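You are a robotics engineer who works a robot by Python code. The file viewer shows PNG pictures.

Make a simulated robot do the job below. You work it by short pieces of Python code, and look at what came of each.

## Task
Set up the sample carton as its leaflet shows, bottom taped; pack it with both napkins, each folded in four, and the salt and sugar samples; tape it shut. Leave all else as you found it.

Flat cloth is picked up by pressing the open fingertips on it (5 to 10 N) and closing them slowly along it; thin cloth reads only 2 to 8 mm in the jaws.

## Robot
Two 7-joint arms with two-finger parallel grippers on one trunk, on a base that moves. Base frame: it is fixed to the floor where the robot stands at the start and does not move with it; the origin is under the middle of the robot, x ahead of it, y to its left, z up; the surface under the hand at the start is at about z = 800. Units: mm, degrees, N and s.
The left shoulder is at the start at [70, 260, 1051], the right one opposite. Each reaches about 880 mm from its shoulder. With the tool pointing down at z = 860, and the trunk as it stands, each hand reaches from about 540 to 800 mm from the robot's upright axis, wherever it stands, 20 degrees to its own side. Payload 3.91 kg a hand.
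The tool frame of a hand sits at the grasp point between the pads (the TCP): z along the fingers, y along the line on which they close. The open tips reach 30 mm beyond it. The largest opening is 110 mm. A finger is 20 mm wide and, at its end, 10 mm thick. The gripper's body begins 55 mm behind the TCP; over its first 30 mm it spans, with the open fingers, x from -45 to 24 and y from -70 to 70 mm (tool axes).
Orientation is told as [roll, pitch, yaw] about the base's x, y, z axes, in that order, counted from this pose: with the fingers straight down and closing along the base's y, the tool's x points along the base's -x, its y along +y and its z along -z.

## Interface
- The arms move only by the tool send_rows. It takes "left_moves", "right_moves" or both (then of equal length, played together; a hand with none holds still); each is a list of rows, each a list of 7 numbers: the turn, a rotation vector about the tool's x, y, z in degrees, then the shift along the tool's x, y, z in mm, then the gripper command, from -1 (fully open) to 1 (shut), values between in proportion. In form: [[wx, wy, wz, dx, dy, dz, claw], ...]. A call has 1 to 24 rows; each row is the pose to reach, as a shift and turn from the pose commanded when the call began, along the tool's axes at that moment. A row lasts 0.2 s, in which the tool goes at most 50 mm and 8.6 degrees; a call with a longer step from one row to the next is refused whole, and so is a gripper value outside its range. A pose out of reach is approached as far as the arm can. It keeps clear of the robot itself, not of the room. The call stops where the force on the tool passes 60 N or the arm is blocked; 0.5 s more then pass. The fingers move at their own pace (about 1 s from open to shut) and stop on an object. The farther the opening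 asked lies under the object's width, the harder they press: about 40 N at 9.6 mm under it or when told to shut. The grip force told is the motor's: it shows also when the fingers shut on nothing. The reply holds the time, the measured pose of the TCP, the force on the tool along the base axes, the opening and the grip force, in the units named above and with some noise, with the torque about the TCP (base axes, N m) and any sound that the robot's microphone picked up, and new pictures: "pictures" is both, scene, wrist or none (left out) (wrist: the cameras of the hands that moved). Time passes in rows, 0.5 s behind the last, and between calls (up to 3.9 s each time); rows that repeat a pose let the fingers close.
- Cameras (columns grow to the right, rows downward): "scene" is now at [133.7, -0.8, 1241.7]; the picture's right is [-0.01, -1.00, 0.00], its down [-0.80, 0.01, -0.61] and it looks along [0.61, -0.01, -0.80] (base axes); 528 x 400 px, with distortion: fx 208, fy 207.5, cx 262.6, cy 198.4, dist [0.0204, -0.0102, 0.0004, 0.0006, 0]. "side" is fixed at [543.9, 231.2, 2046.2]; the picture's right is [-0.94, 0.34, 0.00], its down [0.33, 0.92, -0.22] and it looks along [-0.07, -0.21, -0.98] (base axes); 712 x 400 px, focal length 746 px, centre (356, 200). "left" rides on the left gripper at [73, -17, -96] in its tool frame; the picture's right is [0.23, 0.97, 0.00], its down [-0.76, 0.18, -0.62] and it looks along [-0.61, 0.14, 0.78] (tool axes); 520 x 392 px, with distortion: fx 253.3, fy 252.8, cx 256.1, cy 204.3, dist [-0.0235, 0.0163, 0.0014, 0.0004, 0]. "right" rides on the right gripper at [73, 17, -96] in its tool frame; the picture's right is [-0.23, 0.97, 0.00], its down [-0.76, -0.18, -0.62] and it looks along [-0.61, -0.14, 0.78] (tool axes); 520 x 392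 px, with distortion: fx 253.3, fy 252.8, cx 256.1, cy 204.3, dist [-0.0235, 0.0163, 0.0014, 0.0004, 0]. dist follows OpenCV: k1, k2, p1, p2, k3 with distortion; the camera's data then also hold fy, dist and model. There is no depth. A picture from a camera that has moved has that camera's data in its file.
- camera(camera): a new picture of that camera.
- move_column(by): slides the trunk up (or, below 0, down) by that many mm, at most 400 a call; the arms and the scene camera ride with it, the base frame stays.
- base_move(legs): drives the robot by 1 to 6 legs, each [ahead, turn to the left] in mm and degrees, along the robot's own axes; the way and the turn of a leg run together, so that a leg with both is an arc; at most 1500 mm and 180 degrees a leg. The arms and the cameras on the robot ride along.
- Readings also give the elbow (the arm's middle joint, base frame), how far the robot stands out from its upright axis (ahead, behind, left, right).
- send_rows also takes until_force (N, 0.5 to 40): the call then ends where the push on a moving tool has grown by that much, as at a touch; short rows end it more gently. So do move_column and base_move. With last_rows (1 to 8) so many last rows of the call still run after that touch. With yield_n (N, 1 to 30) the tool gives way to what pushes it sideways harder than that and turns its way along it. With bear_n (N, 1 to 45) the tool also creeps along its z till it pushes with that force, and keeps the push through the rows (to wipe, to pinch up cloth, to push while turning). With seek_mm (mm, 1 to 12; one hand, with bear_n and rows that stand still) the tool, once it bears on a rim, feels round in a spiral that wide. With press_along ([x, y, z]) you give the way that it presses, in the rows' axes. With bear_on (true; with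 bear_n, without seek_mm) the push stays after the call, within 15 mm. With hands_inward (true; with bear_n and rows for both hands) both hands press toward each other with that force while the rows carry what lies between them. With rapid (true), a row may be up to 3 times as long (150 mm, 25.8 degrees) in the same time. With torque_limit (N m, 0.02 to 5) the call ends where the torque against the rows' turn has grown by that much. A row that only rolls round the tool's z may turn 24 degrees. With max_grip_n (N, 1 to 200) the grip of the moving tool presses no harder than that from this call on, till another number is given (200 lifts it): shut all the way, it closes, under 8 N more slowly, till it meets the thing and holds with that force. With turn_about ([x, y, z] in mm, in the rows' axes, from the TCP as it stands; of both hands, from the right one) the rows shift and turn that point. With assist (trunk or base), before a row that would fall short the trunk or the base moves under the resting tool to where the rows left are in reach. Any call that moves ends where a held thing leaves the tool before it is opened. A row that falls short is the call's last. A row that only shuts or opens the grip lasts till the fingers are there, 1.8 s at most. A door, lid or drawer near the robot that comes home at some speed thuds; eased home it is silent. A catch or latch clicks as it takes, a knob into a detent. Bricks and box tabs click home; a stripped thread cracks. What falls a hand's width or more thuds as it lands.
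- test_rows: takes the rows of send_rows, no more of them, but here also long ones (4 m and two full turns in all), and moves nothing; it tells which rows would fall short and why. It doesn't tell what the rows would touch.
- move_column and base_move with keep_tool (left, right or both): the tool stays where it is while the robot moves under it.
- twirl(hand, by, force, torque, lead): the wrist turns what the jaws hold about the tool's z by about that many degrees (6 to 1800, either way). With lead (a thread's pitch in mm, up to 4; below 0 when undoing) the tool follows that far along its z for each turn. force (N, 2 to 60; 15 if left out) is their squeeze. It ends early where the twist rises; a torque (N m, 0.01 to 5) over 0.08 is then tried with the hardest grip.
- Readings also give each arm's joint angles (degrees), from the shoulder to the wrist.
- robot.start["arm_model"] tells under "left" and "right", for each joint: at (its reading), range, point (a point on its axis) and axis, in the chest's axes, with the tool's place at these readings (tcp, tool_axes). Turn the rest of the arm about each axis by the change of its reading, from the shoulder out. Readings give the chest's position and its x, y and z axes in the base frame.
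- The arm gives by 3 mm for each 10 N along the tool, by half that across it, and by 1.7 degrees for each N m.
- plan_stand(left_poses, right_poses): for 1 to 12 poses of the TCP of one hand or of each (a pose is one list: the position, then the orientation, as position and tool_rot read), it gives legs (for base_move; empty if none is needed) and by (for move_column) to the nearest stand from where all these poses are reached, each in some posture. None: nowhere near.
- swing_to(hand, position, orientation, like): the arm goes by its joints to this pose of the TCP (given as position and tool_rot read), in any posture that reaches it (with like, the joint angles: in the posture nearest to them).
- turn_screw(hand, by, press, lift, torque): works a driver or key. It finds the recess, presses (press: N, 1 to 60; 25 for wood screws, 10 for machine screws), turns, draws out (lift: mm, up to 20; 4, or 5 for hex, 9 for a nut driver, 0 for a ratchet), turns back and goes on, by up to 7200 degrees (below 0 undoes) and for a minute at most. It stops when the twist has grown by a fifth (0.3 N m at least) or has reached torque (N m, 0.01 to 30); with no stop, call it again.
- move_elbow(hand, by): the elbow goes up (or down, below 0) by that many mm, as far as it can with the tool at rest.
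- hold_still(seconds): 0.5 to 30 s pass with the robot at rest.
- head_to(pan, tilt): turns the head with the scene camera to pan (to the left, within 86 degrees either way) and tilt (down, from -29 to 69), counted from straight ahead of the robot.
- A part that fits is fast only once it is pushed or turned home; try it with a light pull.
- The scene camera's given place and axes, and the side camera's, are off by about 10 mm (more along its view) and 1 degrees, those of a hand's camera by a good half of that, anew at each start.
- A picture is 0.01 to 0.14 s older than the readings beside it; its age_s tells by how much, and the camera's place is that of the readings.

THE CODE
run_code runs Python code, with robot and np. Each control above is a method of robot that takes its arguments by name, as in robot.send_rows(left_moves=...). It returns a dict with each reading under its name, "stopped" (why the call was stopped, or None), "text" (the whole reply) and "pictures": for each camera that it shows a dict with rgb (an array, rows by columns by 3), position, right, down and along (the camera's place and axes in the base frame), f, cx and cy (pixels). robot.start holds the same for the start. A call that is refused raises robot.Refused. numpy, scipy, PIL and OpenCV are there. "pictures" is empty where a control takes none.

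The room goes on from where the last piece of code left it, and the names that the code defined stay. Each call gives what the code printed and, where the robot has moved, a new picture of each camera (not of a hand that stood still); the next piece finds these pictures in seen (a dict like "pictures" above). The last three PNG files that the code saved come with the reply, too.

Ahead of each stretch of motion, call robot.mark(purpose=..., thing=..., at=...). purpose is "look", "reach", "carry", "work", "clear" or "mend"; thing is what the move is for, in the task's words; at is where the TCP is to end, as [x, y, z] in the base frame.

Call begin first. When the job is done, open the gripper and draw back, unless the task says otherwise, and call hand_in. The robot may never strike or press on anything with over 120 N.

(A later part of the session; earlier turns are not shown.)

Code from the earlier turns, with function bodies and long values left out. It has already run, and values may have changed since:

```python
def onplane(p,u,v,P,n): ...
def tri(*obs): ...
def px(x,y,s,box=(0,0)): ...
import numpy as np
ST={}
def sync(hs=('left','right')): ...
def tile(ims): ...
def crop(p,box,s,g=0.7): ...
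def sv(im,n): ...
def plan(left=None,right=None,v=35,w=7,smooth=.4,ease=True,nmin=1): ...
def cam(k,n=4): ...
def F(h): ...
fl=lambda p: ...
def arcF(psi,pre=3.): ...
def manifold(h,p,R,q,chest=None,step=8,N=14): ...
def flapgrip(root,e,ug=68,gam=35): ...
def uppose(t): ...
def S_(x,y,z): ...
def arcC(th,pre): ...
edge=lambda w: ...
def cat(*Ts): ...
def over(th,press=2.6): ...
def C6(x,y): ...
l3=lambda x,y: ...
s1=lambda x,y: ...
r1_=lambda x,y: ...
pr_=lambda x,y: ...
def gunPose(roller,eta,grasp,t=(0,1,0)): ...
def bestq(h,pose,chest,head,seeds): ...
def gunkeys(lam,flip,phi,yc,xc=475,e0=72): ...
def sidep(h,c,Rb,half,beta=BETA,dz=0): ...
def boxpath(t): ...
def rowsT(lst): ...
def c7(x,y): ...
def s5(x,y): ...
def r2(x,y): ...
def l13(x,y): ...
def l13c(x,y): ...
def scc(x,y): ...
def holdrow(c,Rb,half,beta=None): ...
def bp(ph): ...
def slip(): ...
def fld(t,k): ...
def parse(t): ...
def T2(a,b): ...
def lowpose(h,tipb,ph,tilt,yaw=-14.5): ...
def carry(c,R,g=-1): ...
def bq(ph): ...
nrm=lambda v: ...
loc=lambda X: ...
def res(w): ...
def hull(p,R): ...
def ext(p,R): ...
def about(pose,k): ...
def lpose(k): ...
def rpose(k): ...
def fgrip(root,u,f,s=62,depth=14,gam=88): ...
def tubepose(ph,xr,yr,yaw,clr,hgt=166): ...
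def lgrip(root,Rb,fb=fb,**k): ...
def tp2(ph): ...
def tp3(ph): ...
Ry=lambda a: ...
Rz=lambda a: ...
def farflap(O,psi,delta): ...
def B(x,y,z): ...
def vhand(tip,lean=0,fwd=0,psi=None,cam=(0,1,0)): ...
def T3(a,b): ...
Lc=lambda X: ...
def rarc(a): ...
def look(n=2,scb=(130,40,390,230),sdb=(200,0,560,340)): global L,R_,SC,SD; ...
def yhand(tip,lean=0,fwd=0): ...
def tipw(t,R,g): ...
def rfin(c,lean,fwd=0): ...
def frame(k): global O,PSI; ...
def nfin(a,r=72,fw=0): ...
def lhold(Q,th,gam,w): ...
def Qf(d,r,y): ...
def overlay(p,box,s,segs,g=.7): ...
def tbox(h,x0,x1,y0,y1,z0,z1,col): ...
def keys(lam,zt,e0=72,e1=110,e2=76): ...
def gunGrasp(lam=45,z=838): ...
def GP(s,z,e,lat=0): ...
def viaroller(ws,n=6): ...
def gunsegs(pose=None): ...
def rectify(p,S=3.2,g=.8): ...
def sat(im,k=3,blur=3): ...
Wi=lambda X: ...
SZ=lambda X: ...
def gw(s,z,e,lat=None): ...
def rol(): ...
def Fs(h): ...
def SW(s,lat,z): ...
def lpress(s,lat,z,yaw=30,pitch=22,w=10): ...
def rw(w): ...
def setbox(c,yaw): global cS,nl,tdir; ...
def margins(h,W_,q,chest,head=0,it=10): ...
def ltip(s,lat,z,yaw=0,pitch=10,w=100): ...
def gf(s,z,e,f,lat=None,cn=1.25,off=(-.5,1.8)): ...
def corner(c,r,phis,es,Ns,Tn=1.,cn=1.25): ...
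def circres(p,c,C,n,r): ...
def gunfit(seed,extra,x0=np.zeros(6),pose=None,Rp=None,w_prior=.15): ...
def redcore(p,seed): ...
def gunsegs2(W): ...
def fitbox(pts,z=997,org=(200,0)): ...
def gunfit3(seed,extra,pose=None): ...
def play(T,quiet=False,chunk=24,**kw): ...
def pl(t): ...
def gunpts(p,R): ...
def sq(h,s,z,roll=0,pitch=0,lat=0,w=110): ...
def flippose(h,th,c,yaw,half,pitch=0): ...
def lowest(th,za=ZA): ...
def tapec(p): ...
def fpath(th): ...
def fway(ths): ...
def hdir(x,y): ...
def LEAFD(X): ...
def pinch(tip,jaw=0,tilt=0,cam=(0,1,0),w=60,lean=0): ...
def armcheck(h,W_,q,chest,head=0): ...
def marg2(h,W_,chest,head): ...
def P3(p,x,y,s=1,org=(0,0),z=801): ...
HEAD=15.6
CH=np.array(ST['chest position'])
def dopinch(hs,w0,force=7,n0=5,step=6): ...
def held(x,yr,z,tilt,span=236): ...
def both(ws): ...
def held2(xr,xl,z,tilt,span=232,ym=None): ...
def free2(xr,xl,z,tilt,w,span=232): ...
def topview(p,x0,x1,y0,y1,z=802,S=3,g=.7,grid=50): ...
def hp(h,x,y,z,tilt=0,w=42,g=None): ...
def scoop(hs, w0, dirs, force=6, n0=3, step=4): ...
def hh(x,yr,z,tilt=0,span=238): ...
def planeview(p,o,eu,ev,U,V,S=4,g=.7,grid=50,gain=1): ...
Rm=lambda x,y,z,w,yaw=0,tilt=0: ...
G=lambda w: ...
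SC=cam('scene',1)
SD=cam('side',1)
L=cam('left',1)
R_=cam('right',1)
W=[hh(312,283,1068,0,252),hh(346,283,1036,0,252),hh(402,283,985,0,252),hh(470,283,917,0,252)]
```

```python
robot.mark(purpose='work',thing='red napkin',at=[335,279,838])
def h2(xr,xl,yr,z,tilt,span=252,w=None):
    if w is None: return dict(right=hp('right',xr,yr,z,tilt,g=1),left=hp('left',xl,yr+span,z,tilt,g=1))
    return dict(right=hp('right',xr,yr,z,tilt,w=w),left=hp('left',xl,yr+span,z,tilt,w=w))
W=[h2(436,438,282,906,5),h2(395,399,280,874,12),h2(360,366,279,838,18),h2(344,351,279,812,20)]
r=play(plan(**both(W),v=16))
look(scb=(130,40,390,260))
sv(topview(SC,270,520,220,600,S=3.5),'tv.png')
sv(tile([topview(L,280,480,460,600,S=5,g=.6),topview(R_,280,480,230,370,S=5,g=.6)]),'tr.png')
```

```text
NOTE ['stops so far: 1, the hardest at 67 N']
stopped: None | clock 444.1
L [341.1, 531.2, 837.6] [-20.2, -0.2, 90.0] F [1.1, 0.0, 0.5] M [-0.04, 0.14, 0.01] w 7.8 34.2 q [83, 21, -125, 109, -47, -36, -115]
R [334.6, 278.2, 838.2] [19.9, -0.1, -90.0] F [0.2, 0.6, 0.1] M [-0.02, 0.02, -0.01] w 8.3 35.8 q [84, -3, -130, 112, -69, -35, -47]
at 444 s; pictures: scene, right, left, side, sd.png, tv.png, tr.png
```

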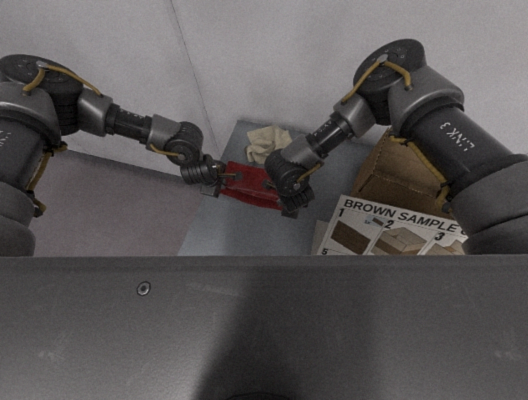

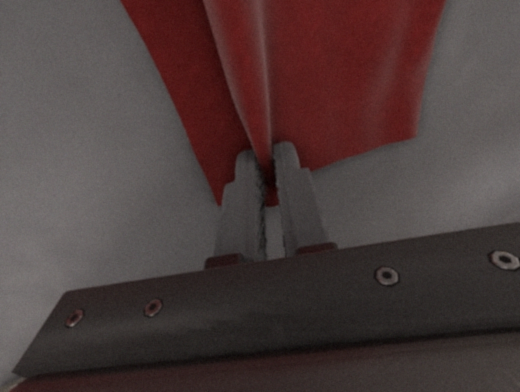

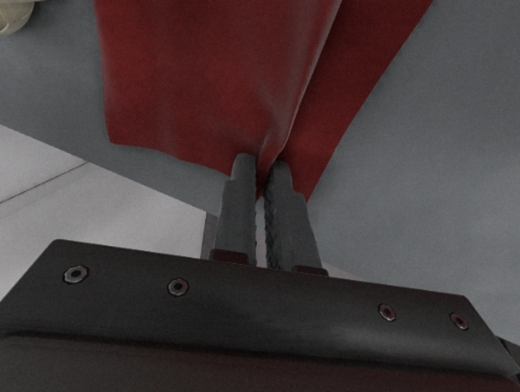

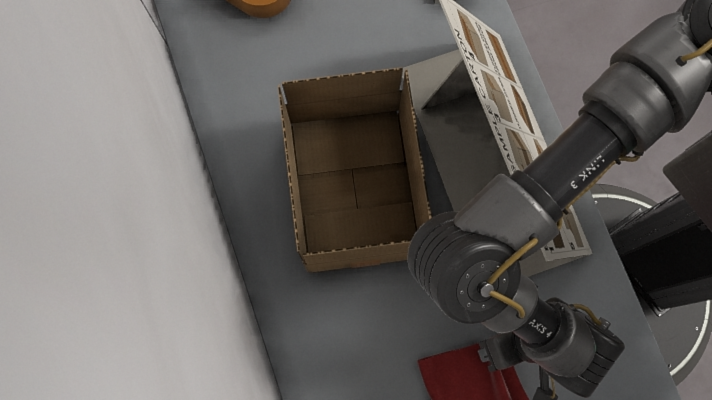

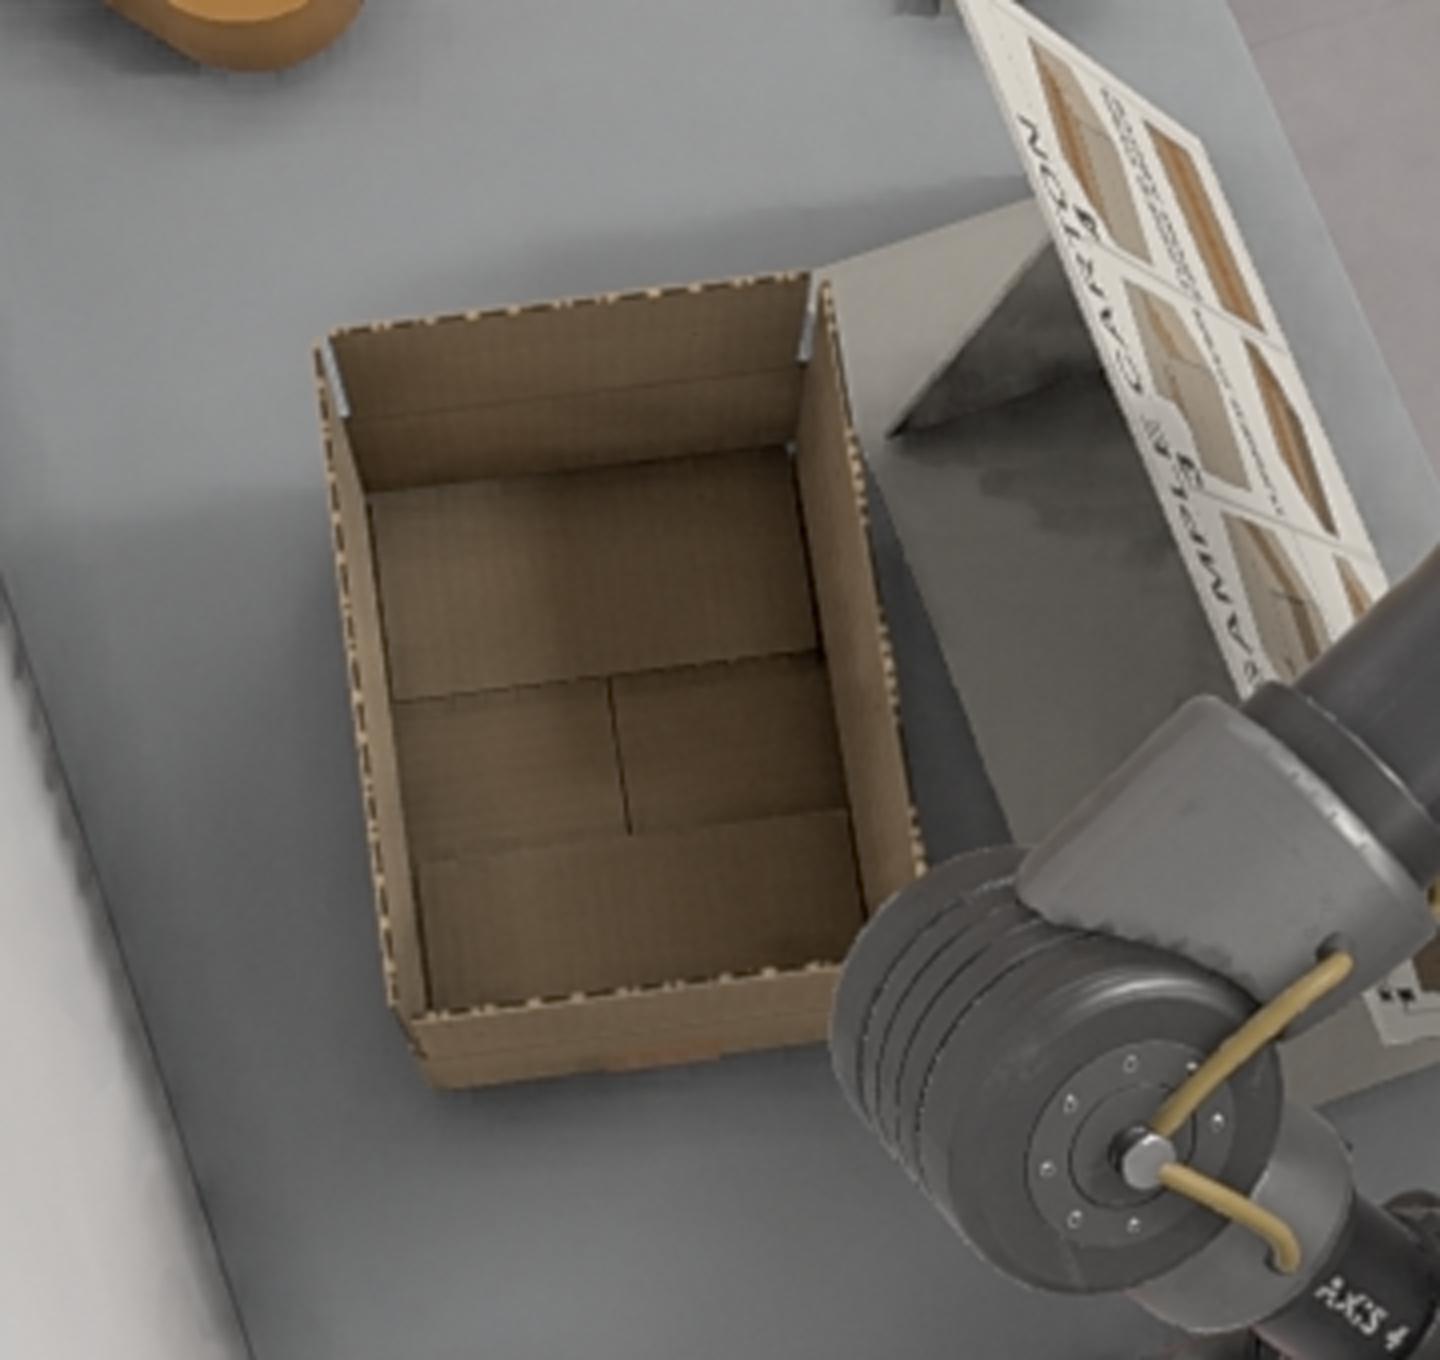

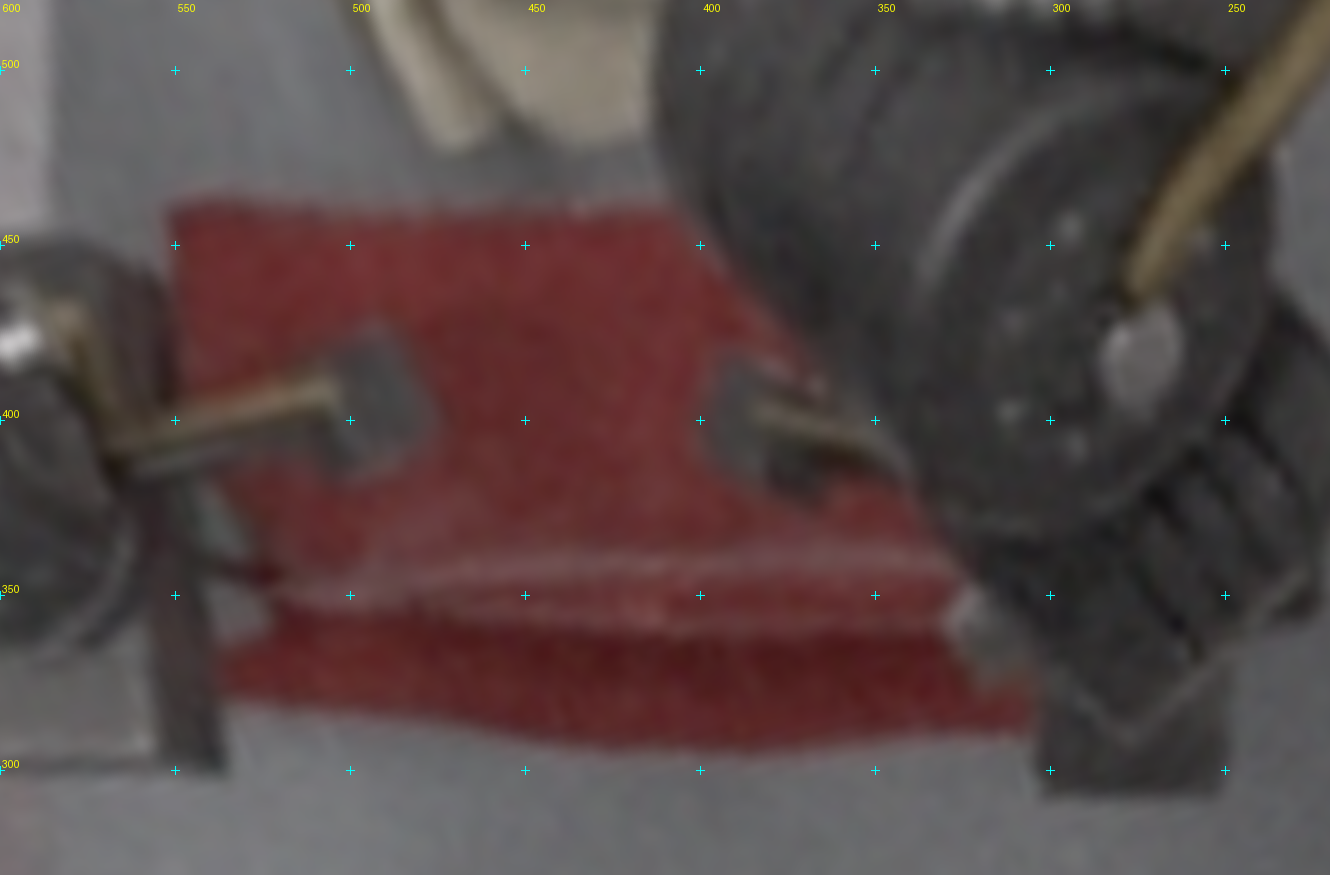

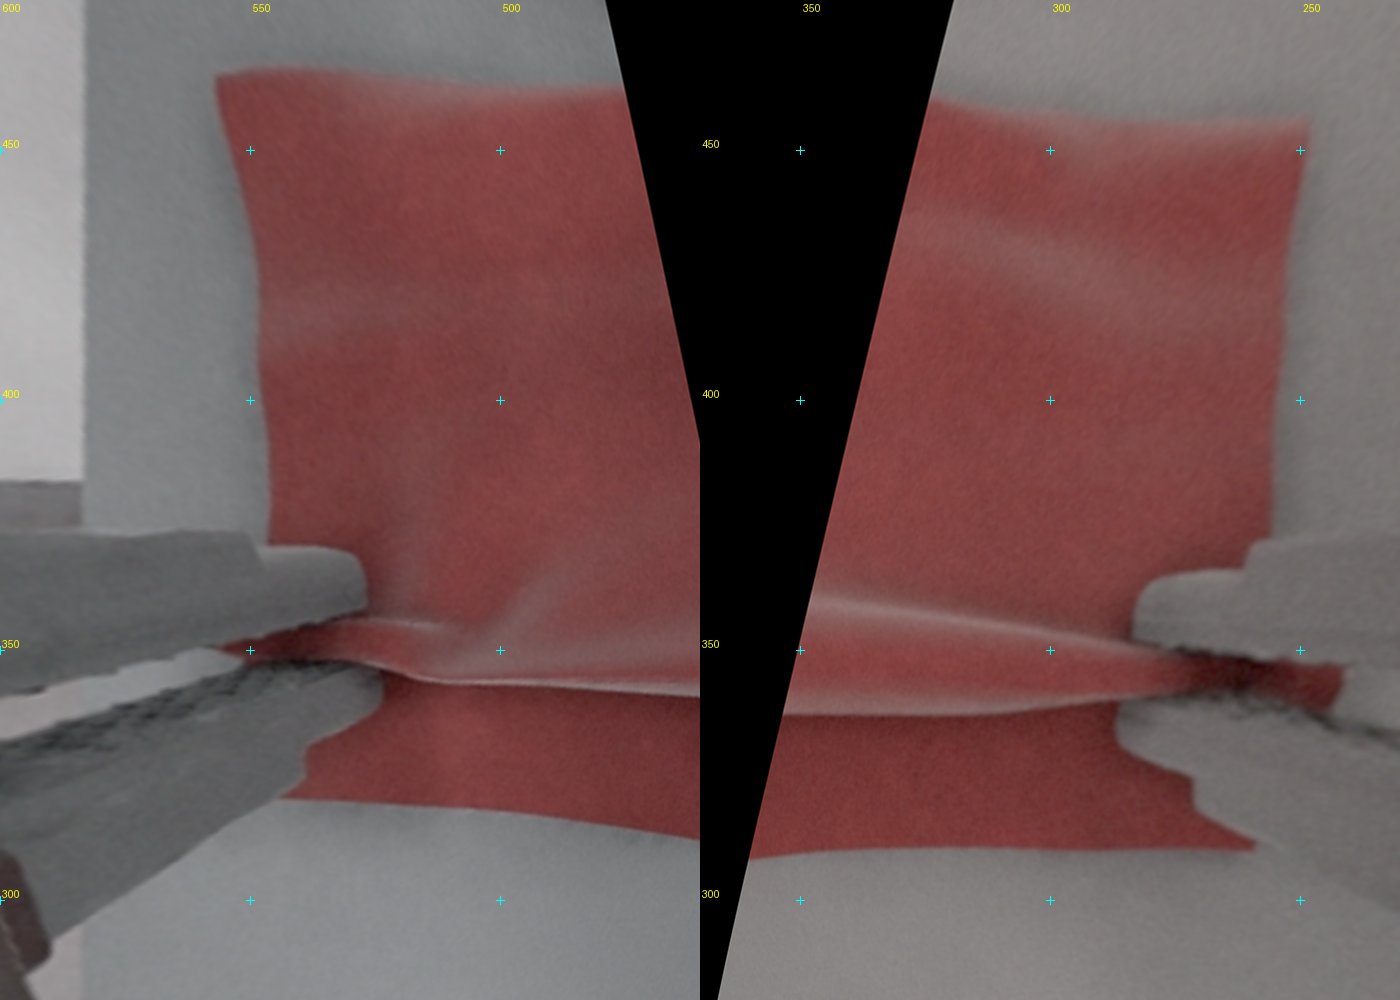

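```python
robot.mark(purpose='clear',thing='red napkin',at=[440,130,1080])
w=h2(333,340,279,820,19,w=32)
r=play({h:[w[h]]*3 for h in w})
robot.mark(purpose='reach',thing='red napkin',at=[393,540,880])
Lm=lambda x,y,z,w,yaw=0,lean=0,tilt=0: pinch((x,y,z),jaw=yaw,tilt=tilt,cam=(1,0,0),w=w,lean=lean)
Wr=[hp('right',335,279,850,14,w=36),Rm(385,255,950,44,65),Rm(430,190,1045,50,25),Rm(440,140,1060,52,0)]
Wl=[hp('left',342,531,850,14,w=36),Lm(365,538,872,46,-60),Lm(385,540,865,52,-20),Lm(393,538,850,52,0)]
qr=np.array(ST['right_joint angles']); ql=np.array(ST['left_joint angles'])
armcheck('right',Wr,qr,CH,HEAD); armcheck('left',Wl,ql,CH,HEAD)
r=play(plan(left=Wl,right=Wr,v=35,w=8))
look(scb=(130,40,390,260))
sv(topview(SC,270,520,220,600,S=3.5),'tv.png')
sv(topview(L,290,480,440,600,S=6,g=.6),'tr.png')
```

```text
NOTE ['left_mean force: [0.64, 0.36, 0.01]', 'right_mean force: [0.12, 0.0, 0.18]', 'stops so far: 1, the hardest at 67 N']
stopped: None | clock 445.2
R [323.9, 278.1, 846.1] [19.0, -0.3, -90.0] F [0.4, 0.0, 0.2] M [0.0, 0.05, 0.0] w 32.3 0.1 q [85, -3, -129, 115, -70, -34, -44]
L [330.0, 531.3, 845.5] [-19.2, 0.0, 90.0] F [1.0, 0.2, -0.1] M [-0.01, 0.12, 0.01] w 31.8 0.1 q [84, 22, -125, 111, -49, -36, -113]
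  r [328. 279. 879.] err 0 marg 17 [91, 0, -126, 118, -67, -26, -48] el [ 414.  153. 1268.] leaf 96 xmax 414
  r [385. 255. 980.] err 0 marg 22 [104, 16, -118, 115, -62, 2, -43] el [ 428.   50. 1354.] leaf 137 xmax 428
  r [ 430.  190. 1075.] err 0 marg 20 [118, 27, -120, 117, -64, 15, -13] el [ 400.  -31. 1429.] leaf 178 xmax 430
  r [ 440.  140. 1090.] err 0 marg 17 [121, 34, -122, 118, -67, 16, 6] el [ 386.  -80. 1434.] leaf 193 xmax 440
  l [335. 531. 879.] err 0 marg 22 [85, 23, -114, 112, -62, -27, -111] el [ 226.  743. 1234.] leaf 348 xmax 320
  l [365. 538. 902.] err 0 marg 21 [91, 18, -117, 97, -63, -2, -87] el [ 248.  712. 1274.] leaf 367 xmax 367
  l [385. 540. 895.] err 0 marg 21 [90, 16, -117, 91, -63, 0, -51] el [ 253.  703. 1267.] leaf 375 xmax 385
  l [393. 538. 880.] err 0 marg 21 [88, 15, -116, 87, -63, -1, -33] el [ 256.  696. 1253.] leaf 375 xmax 394
NOTE ['stops so far: 1, the hardest at 67 N']
stopped: None | clock 448.6
L [392.6, 537.9, 877.7] [-0.1, 0.1, 180.0] F [0.4, 0.2, 0.1] M [-0.04, 0.05, 0.01] w 52.8 0.1 q [84, 16, -109, 85, -69, -5, -36]
R [440.9, 139.3, 1087.4] [-0.2, 0.2, -179.8] F [0.2, 0.1, 0.2] M [-0.01, 0.01, 0.0] w 50.2 0.1 q [116, 36, -115, 118, -72, 14, 5]
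at 449 s; pictures: scene, right, left, side, sd.png, tv.png, tr.png
```

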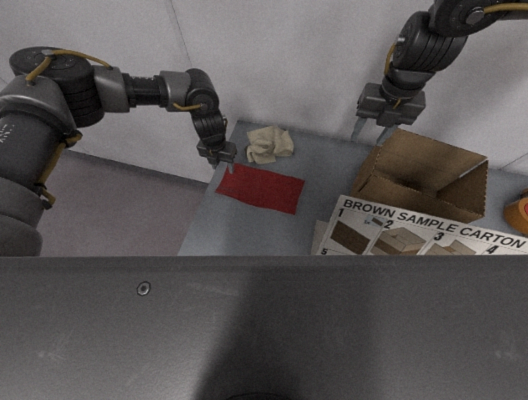

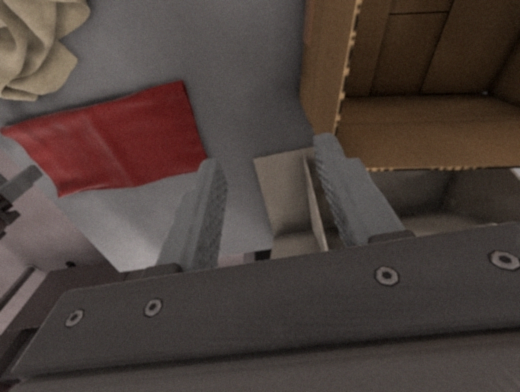

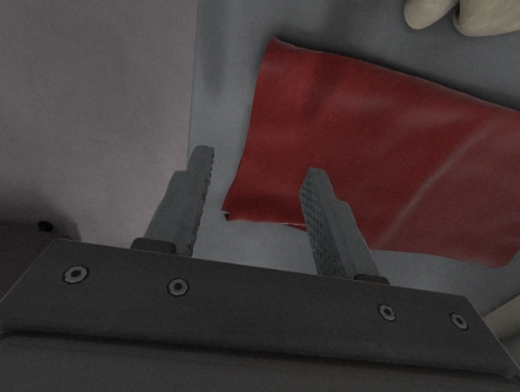

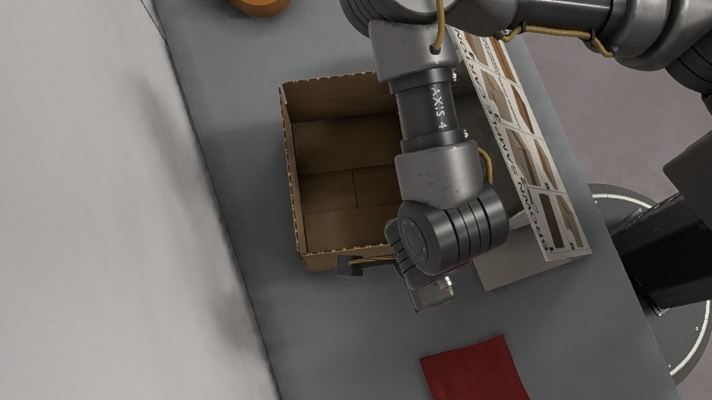

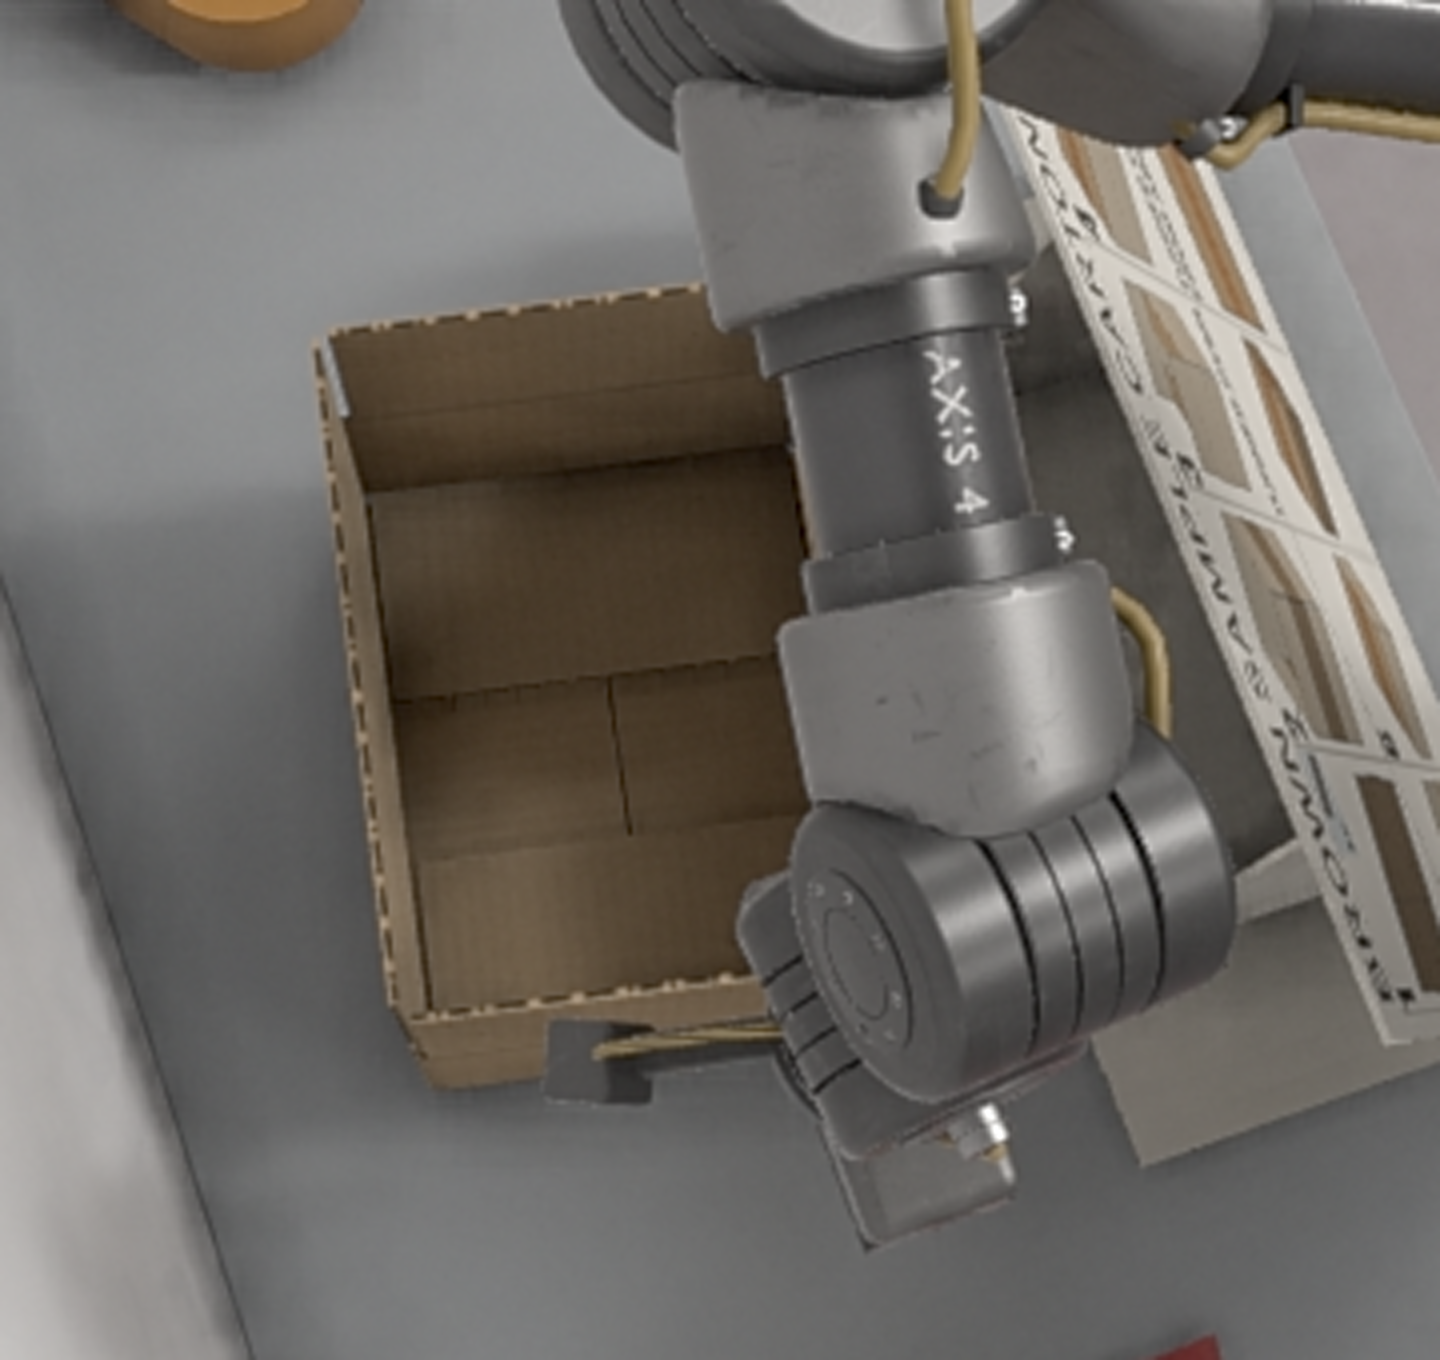

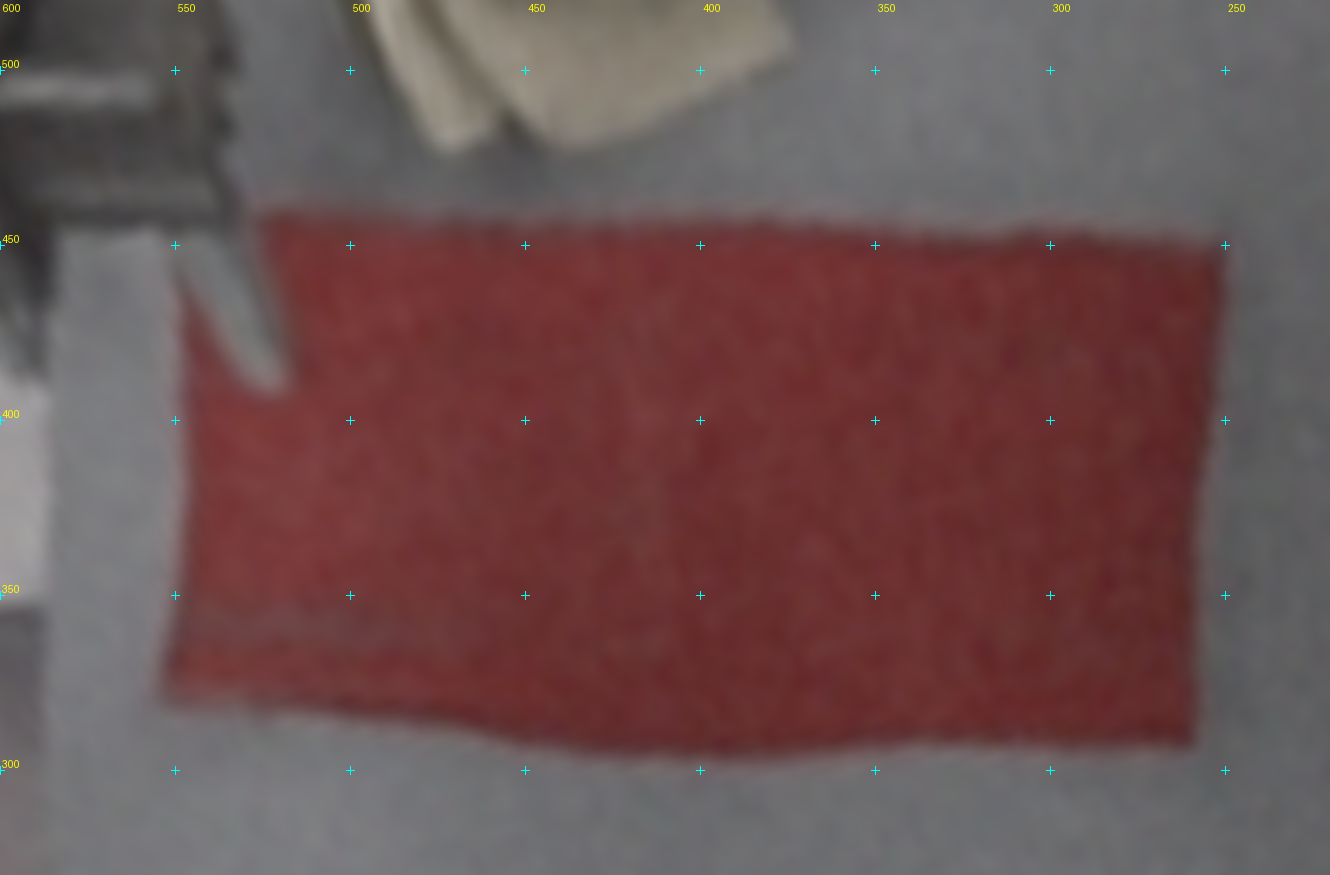

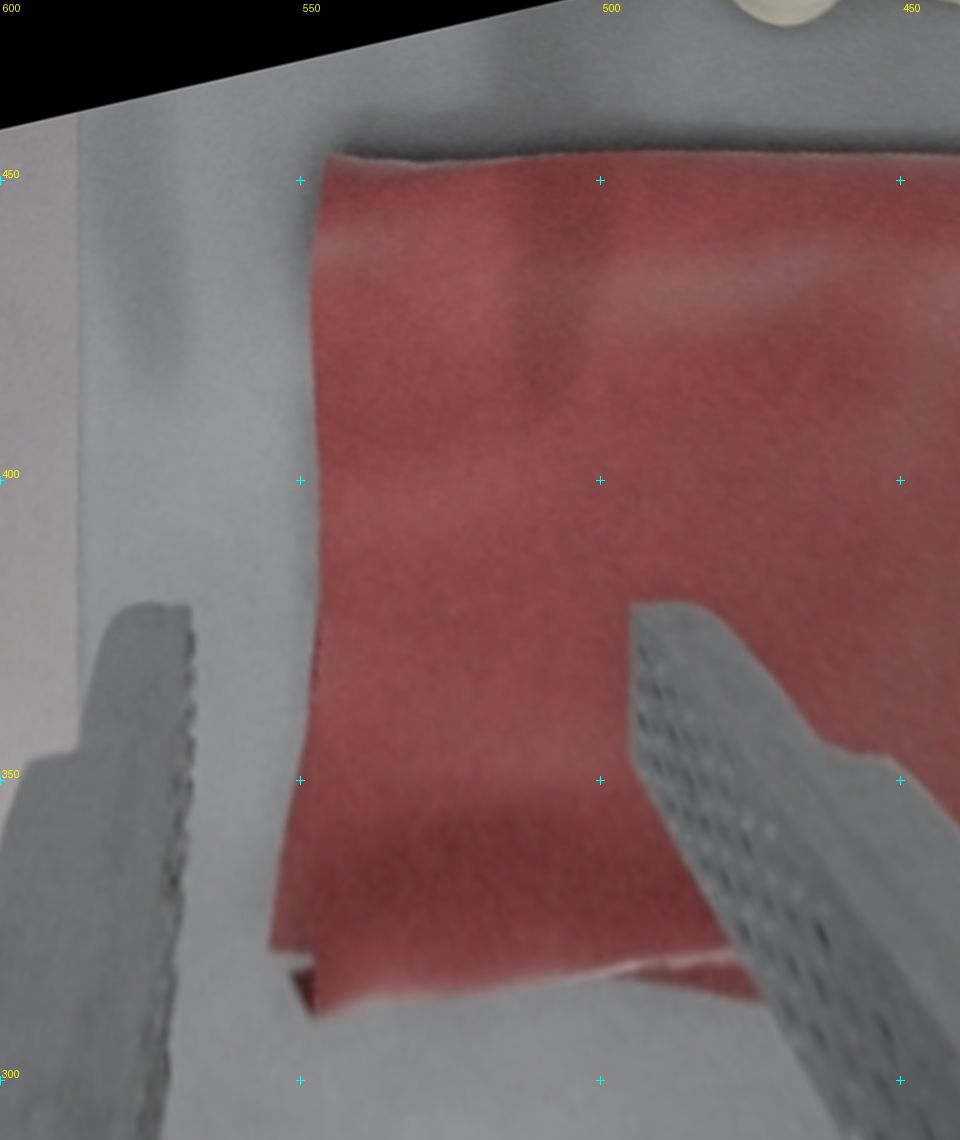

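```python
robot.mark(purpose='reach',thing='red napkin',at=[387,529,832])
r=play(plan(left=[Lm(388,529,807,48,0)],v=22))
robot.mark(purpose='work',thing='red napkin',at=[387,480,890])
r=scoop(['left'],48,{'left':(0,-1,0)},force=7)
sync(['left'])
L=cam('left',3); sv(crop(L,(100,0,420,300),4,.6),'l.png')
```

```text
NOTE ['stops so far: 1, the hardest at 67 N']
stopped: None | clock 450.0
L [388.0, 529.3, 834.0] [-0.2, 0.2, -180.0] F [0.8, 0.7, 0.3] M [-0.09, 0.1, 0.02] w 46.7 0.0 q [79, 14, -111, 81, -65, -8, -38]
NOTE ['left_mean force: [1.14, 2.12, 6.69]', 'right_mean force: [0.22, 0.22, -0.08]', 'stops so far: 1, the hardest at 67 N']
stopped: None | clock 453.4
L [388.2, 507.0, 831.4] [-0.1, 0.5, 180.0] F [1.1, 2.0, 6.5] M [-0.06, 0.12, 0.01] w 2.6 37.2 q [78, 12, -110, 81, -66, -8, -36]
at 453 s; pictures: scene, left, side, l.png
```

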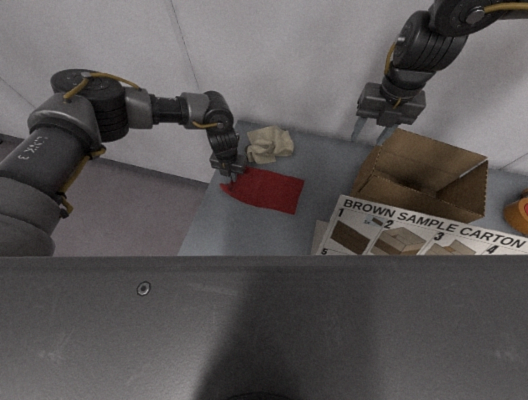

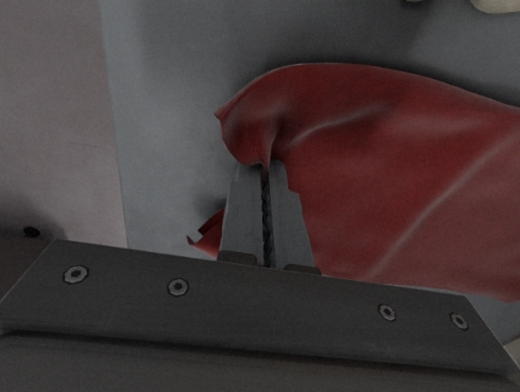

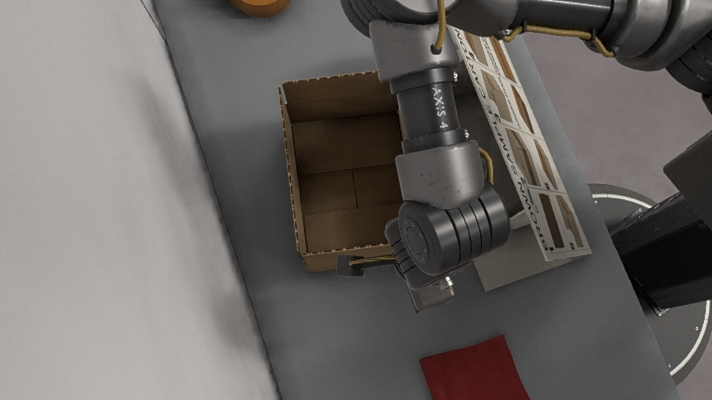

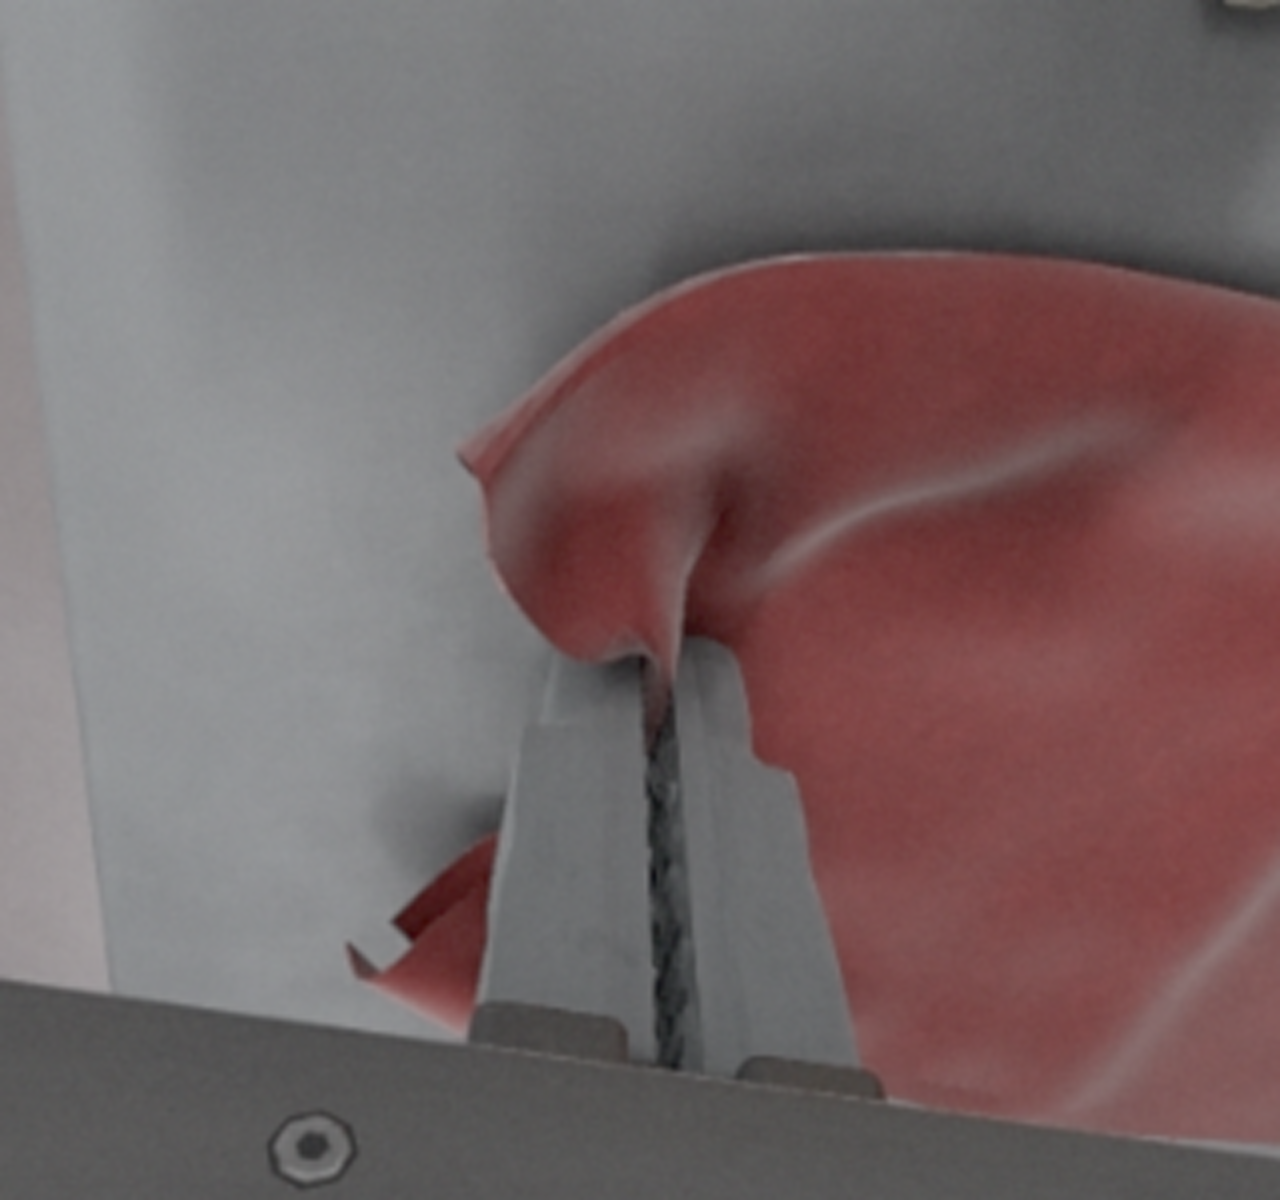

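```python
r=play(plan(left=[G(Lm(388,502,825,0)),G(Lm(387,482,862,0))],v=16))
look(scb=(190,120,320,230))
sv(crop(SC,(190,120,320,230),10),'sc.png'); sv(crop(L,(100,0,420,300),4,.6),'l.png'); sv(crop(R_,(0,60,240,220),6,.6),'r.png')
```

```text
NOTE ['stops so far: 1, the hardest at 67 N']
stopped: None | clock 455.1
L [387.6, 481.8, 888.5] [0.1, -0.4, 179.9] F [0.5, 0.6, -0.3] M [-0.08, 0.07, 0.02] w 2.6 37.7 q [83, 10, -106, 86, -72, -5, -30]
at 455 s; pictures: scene, left, side, sc.png, l.png, r.png
```

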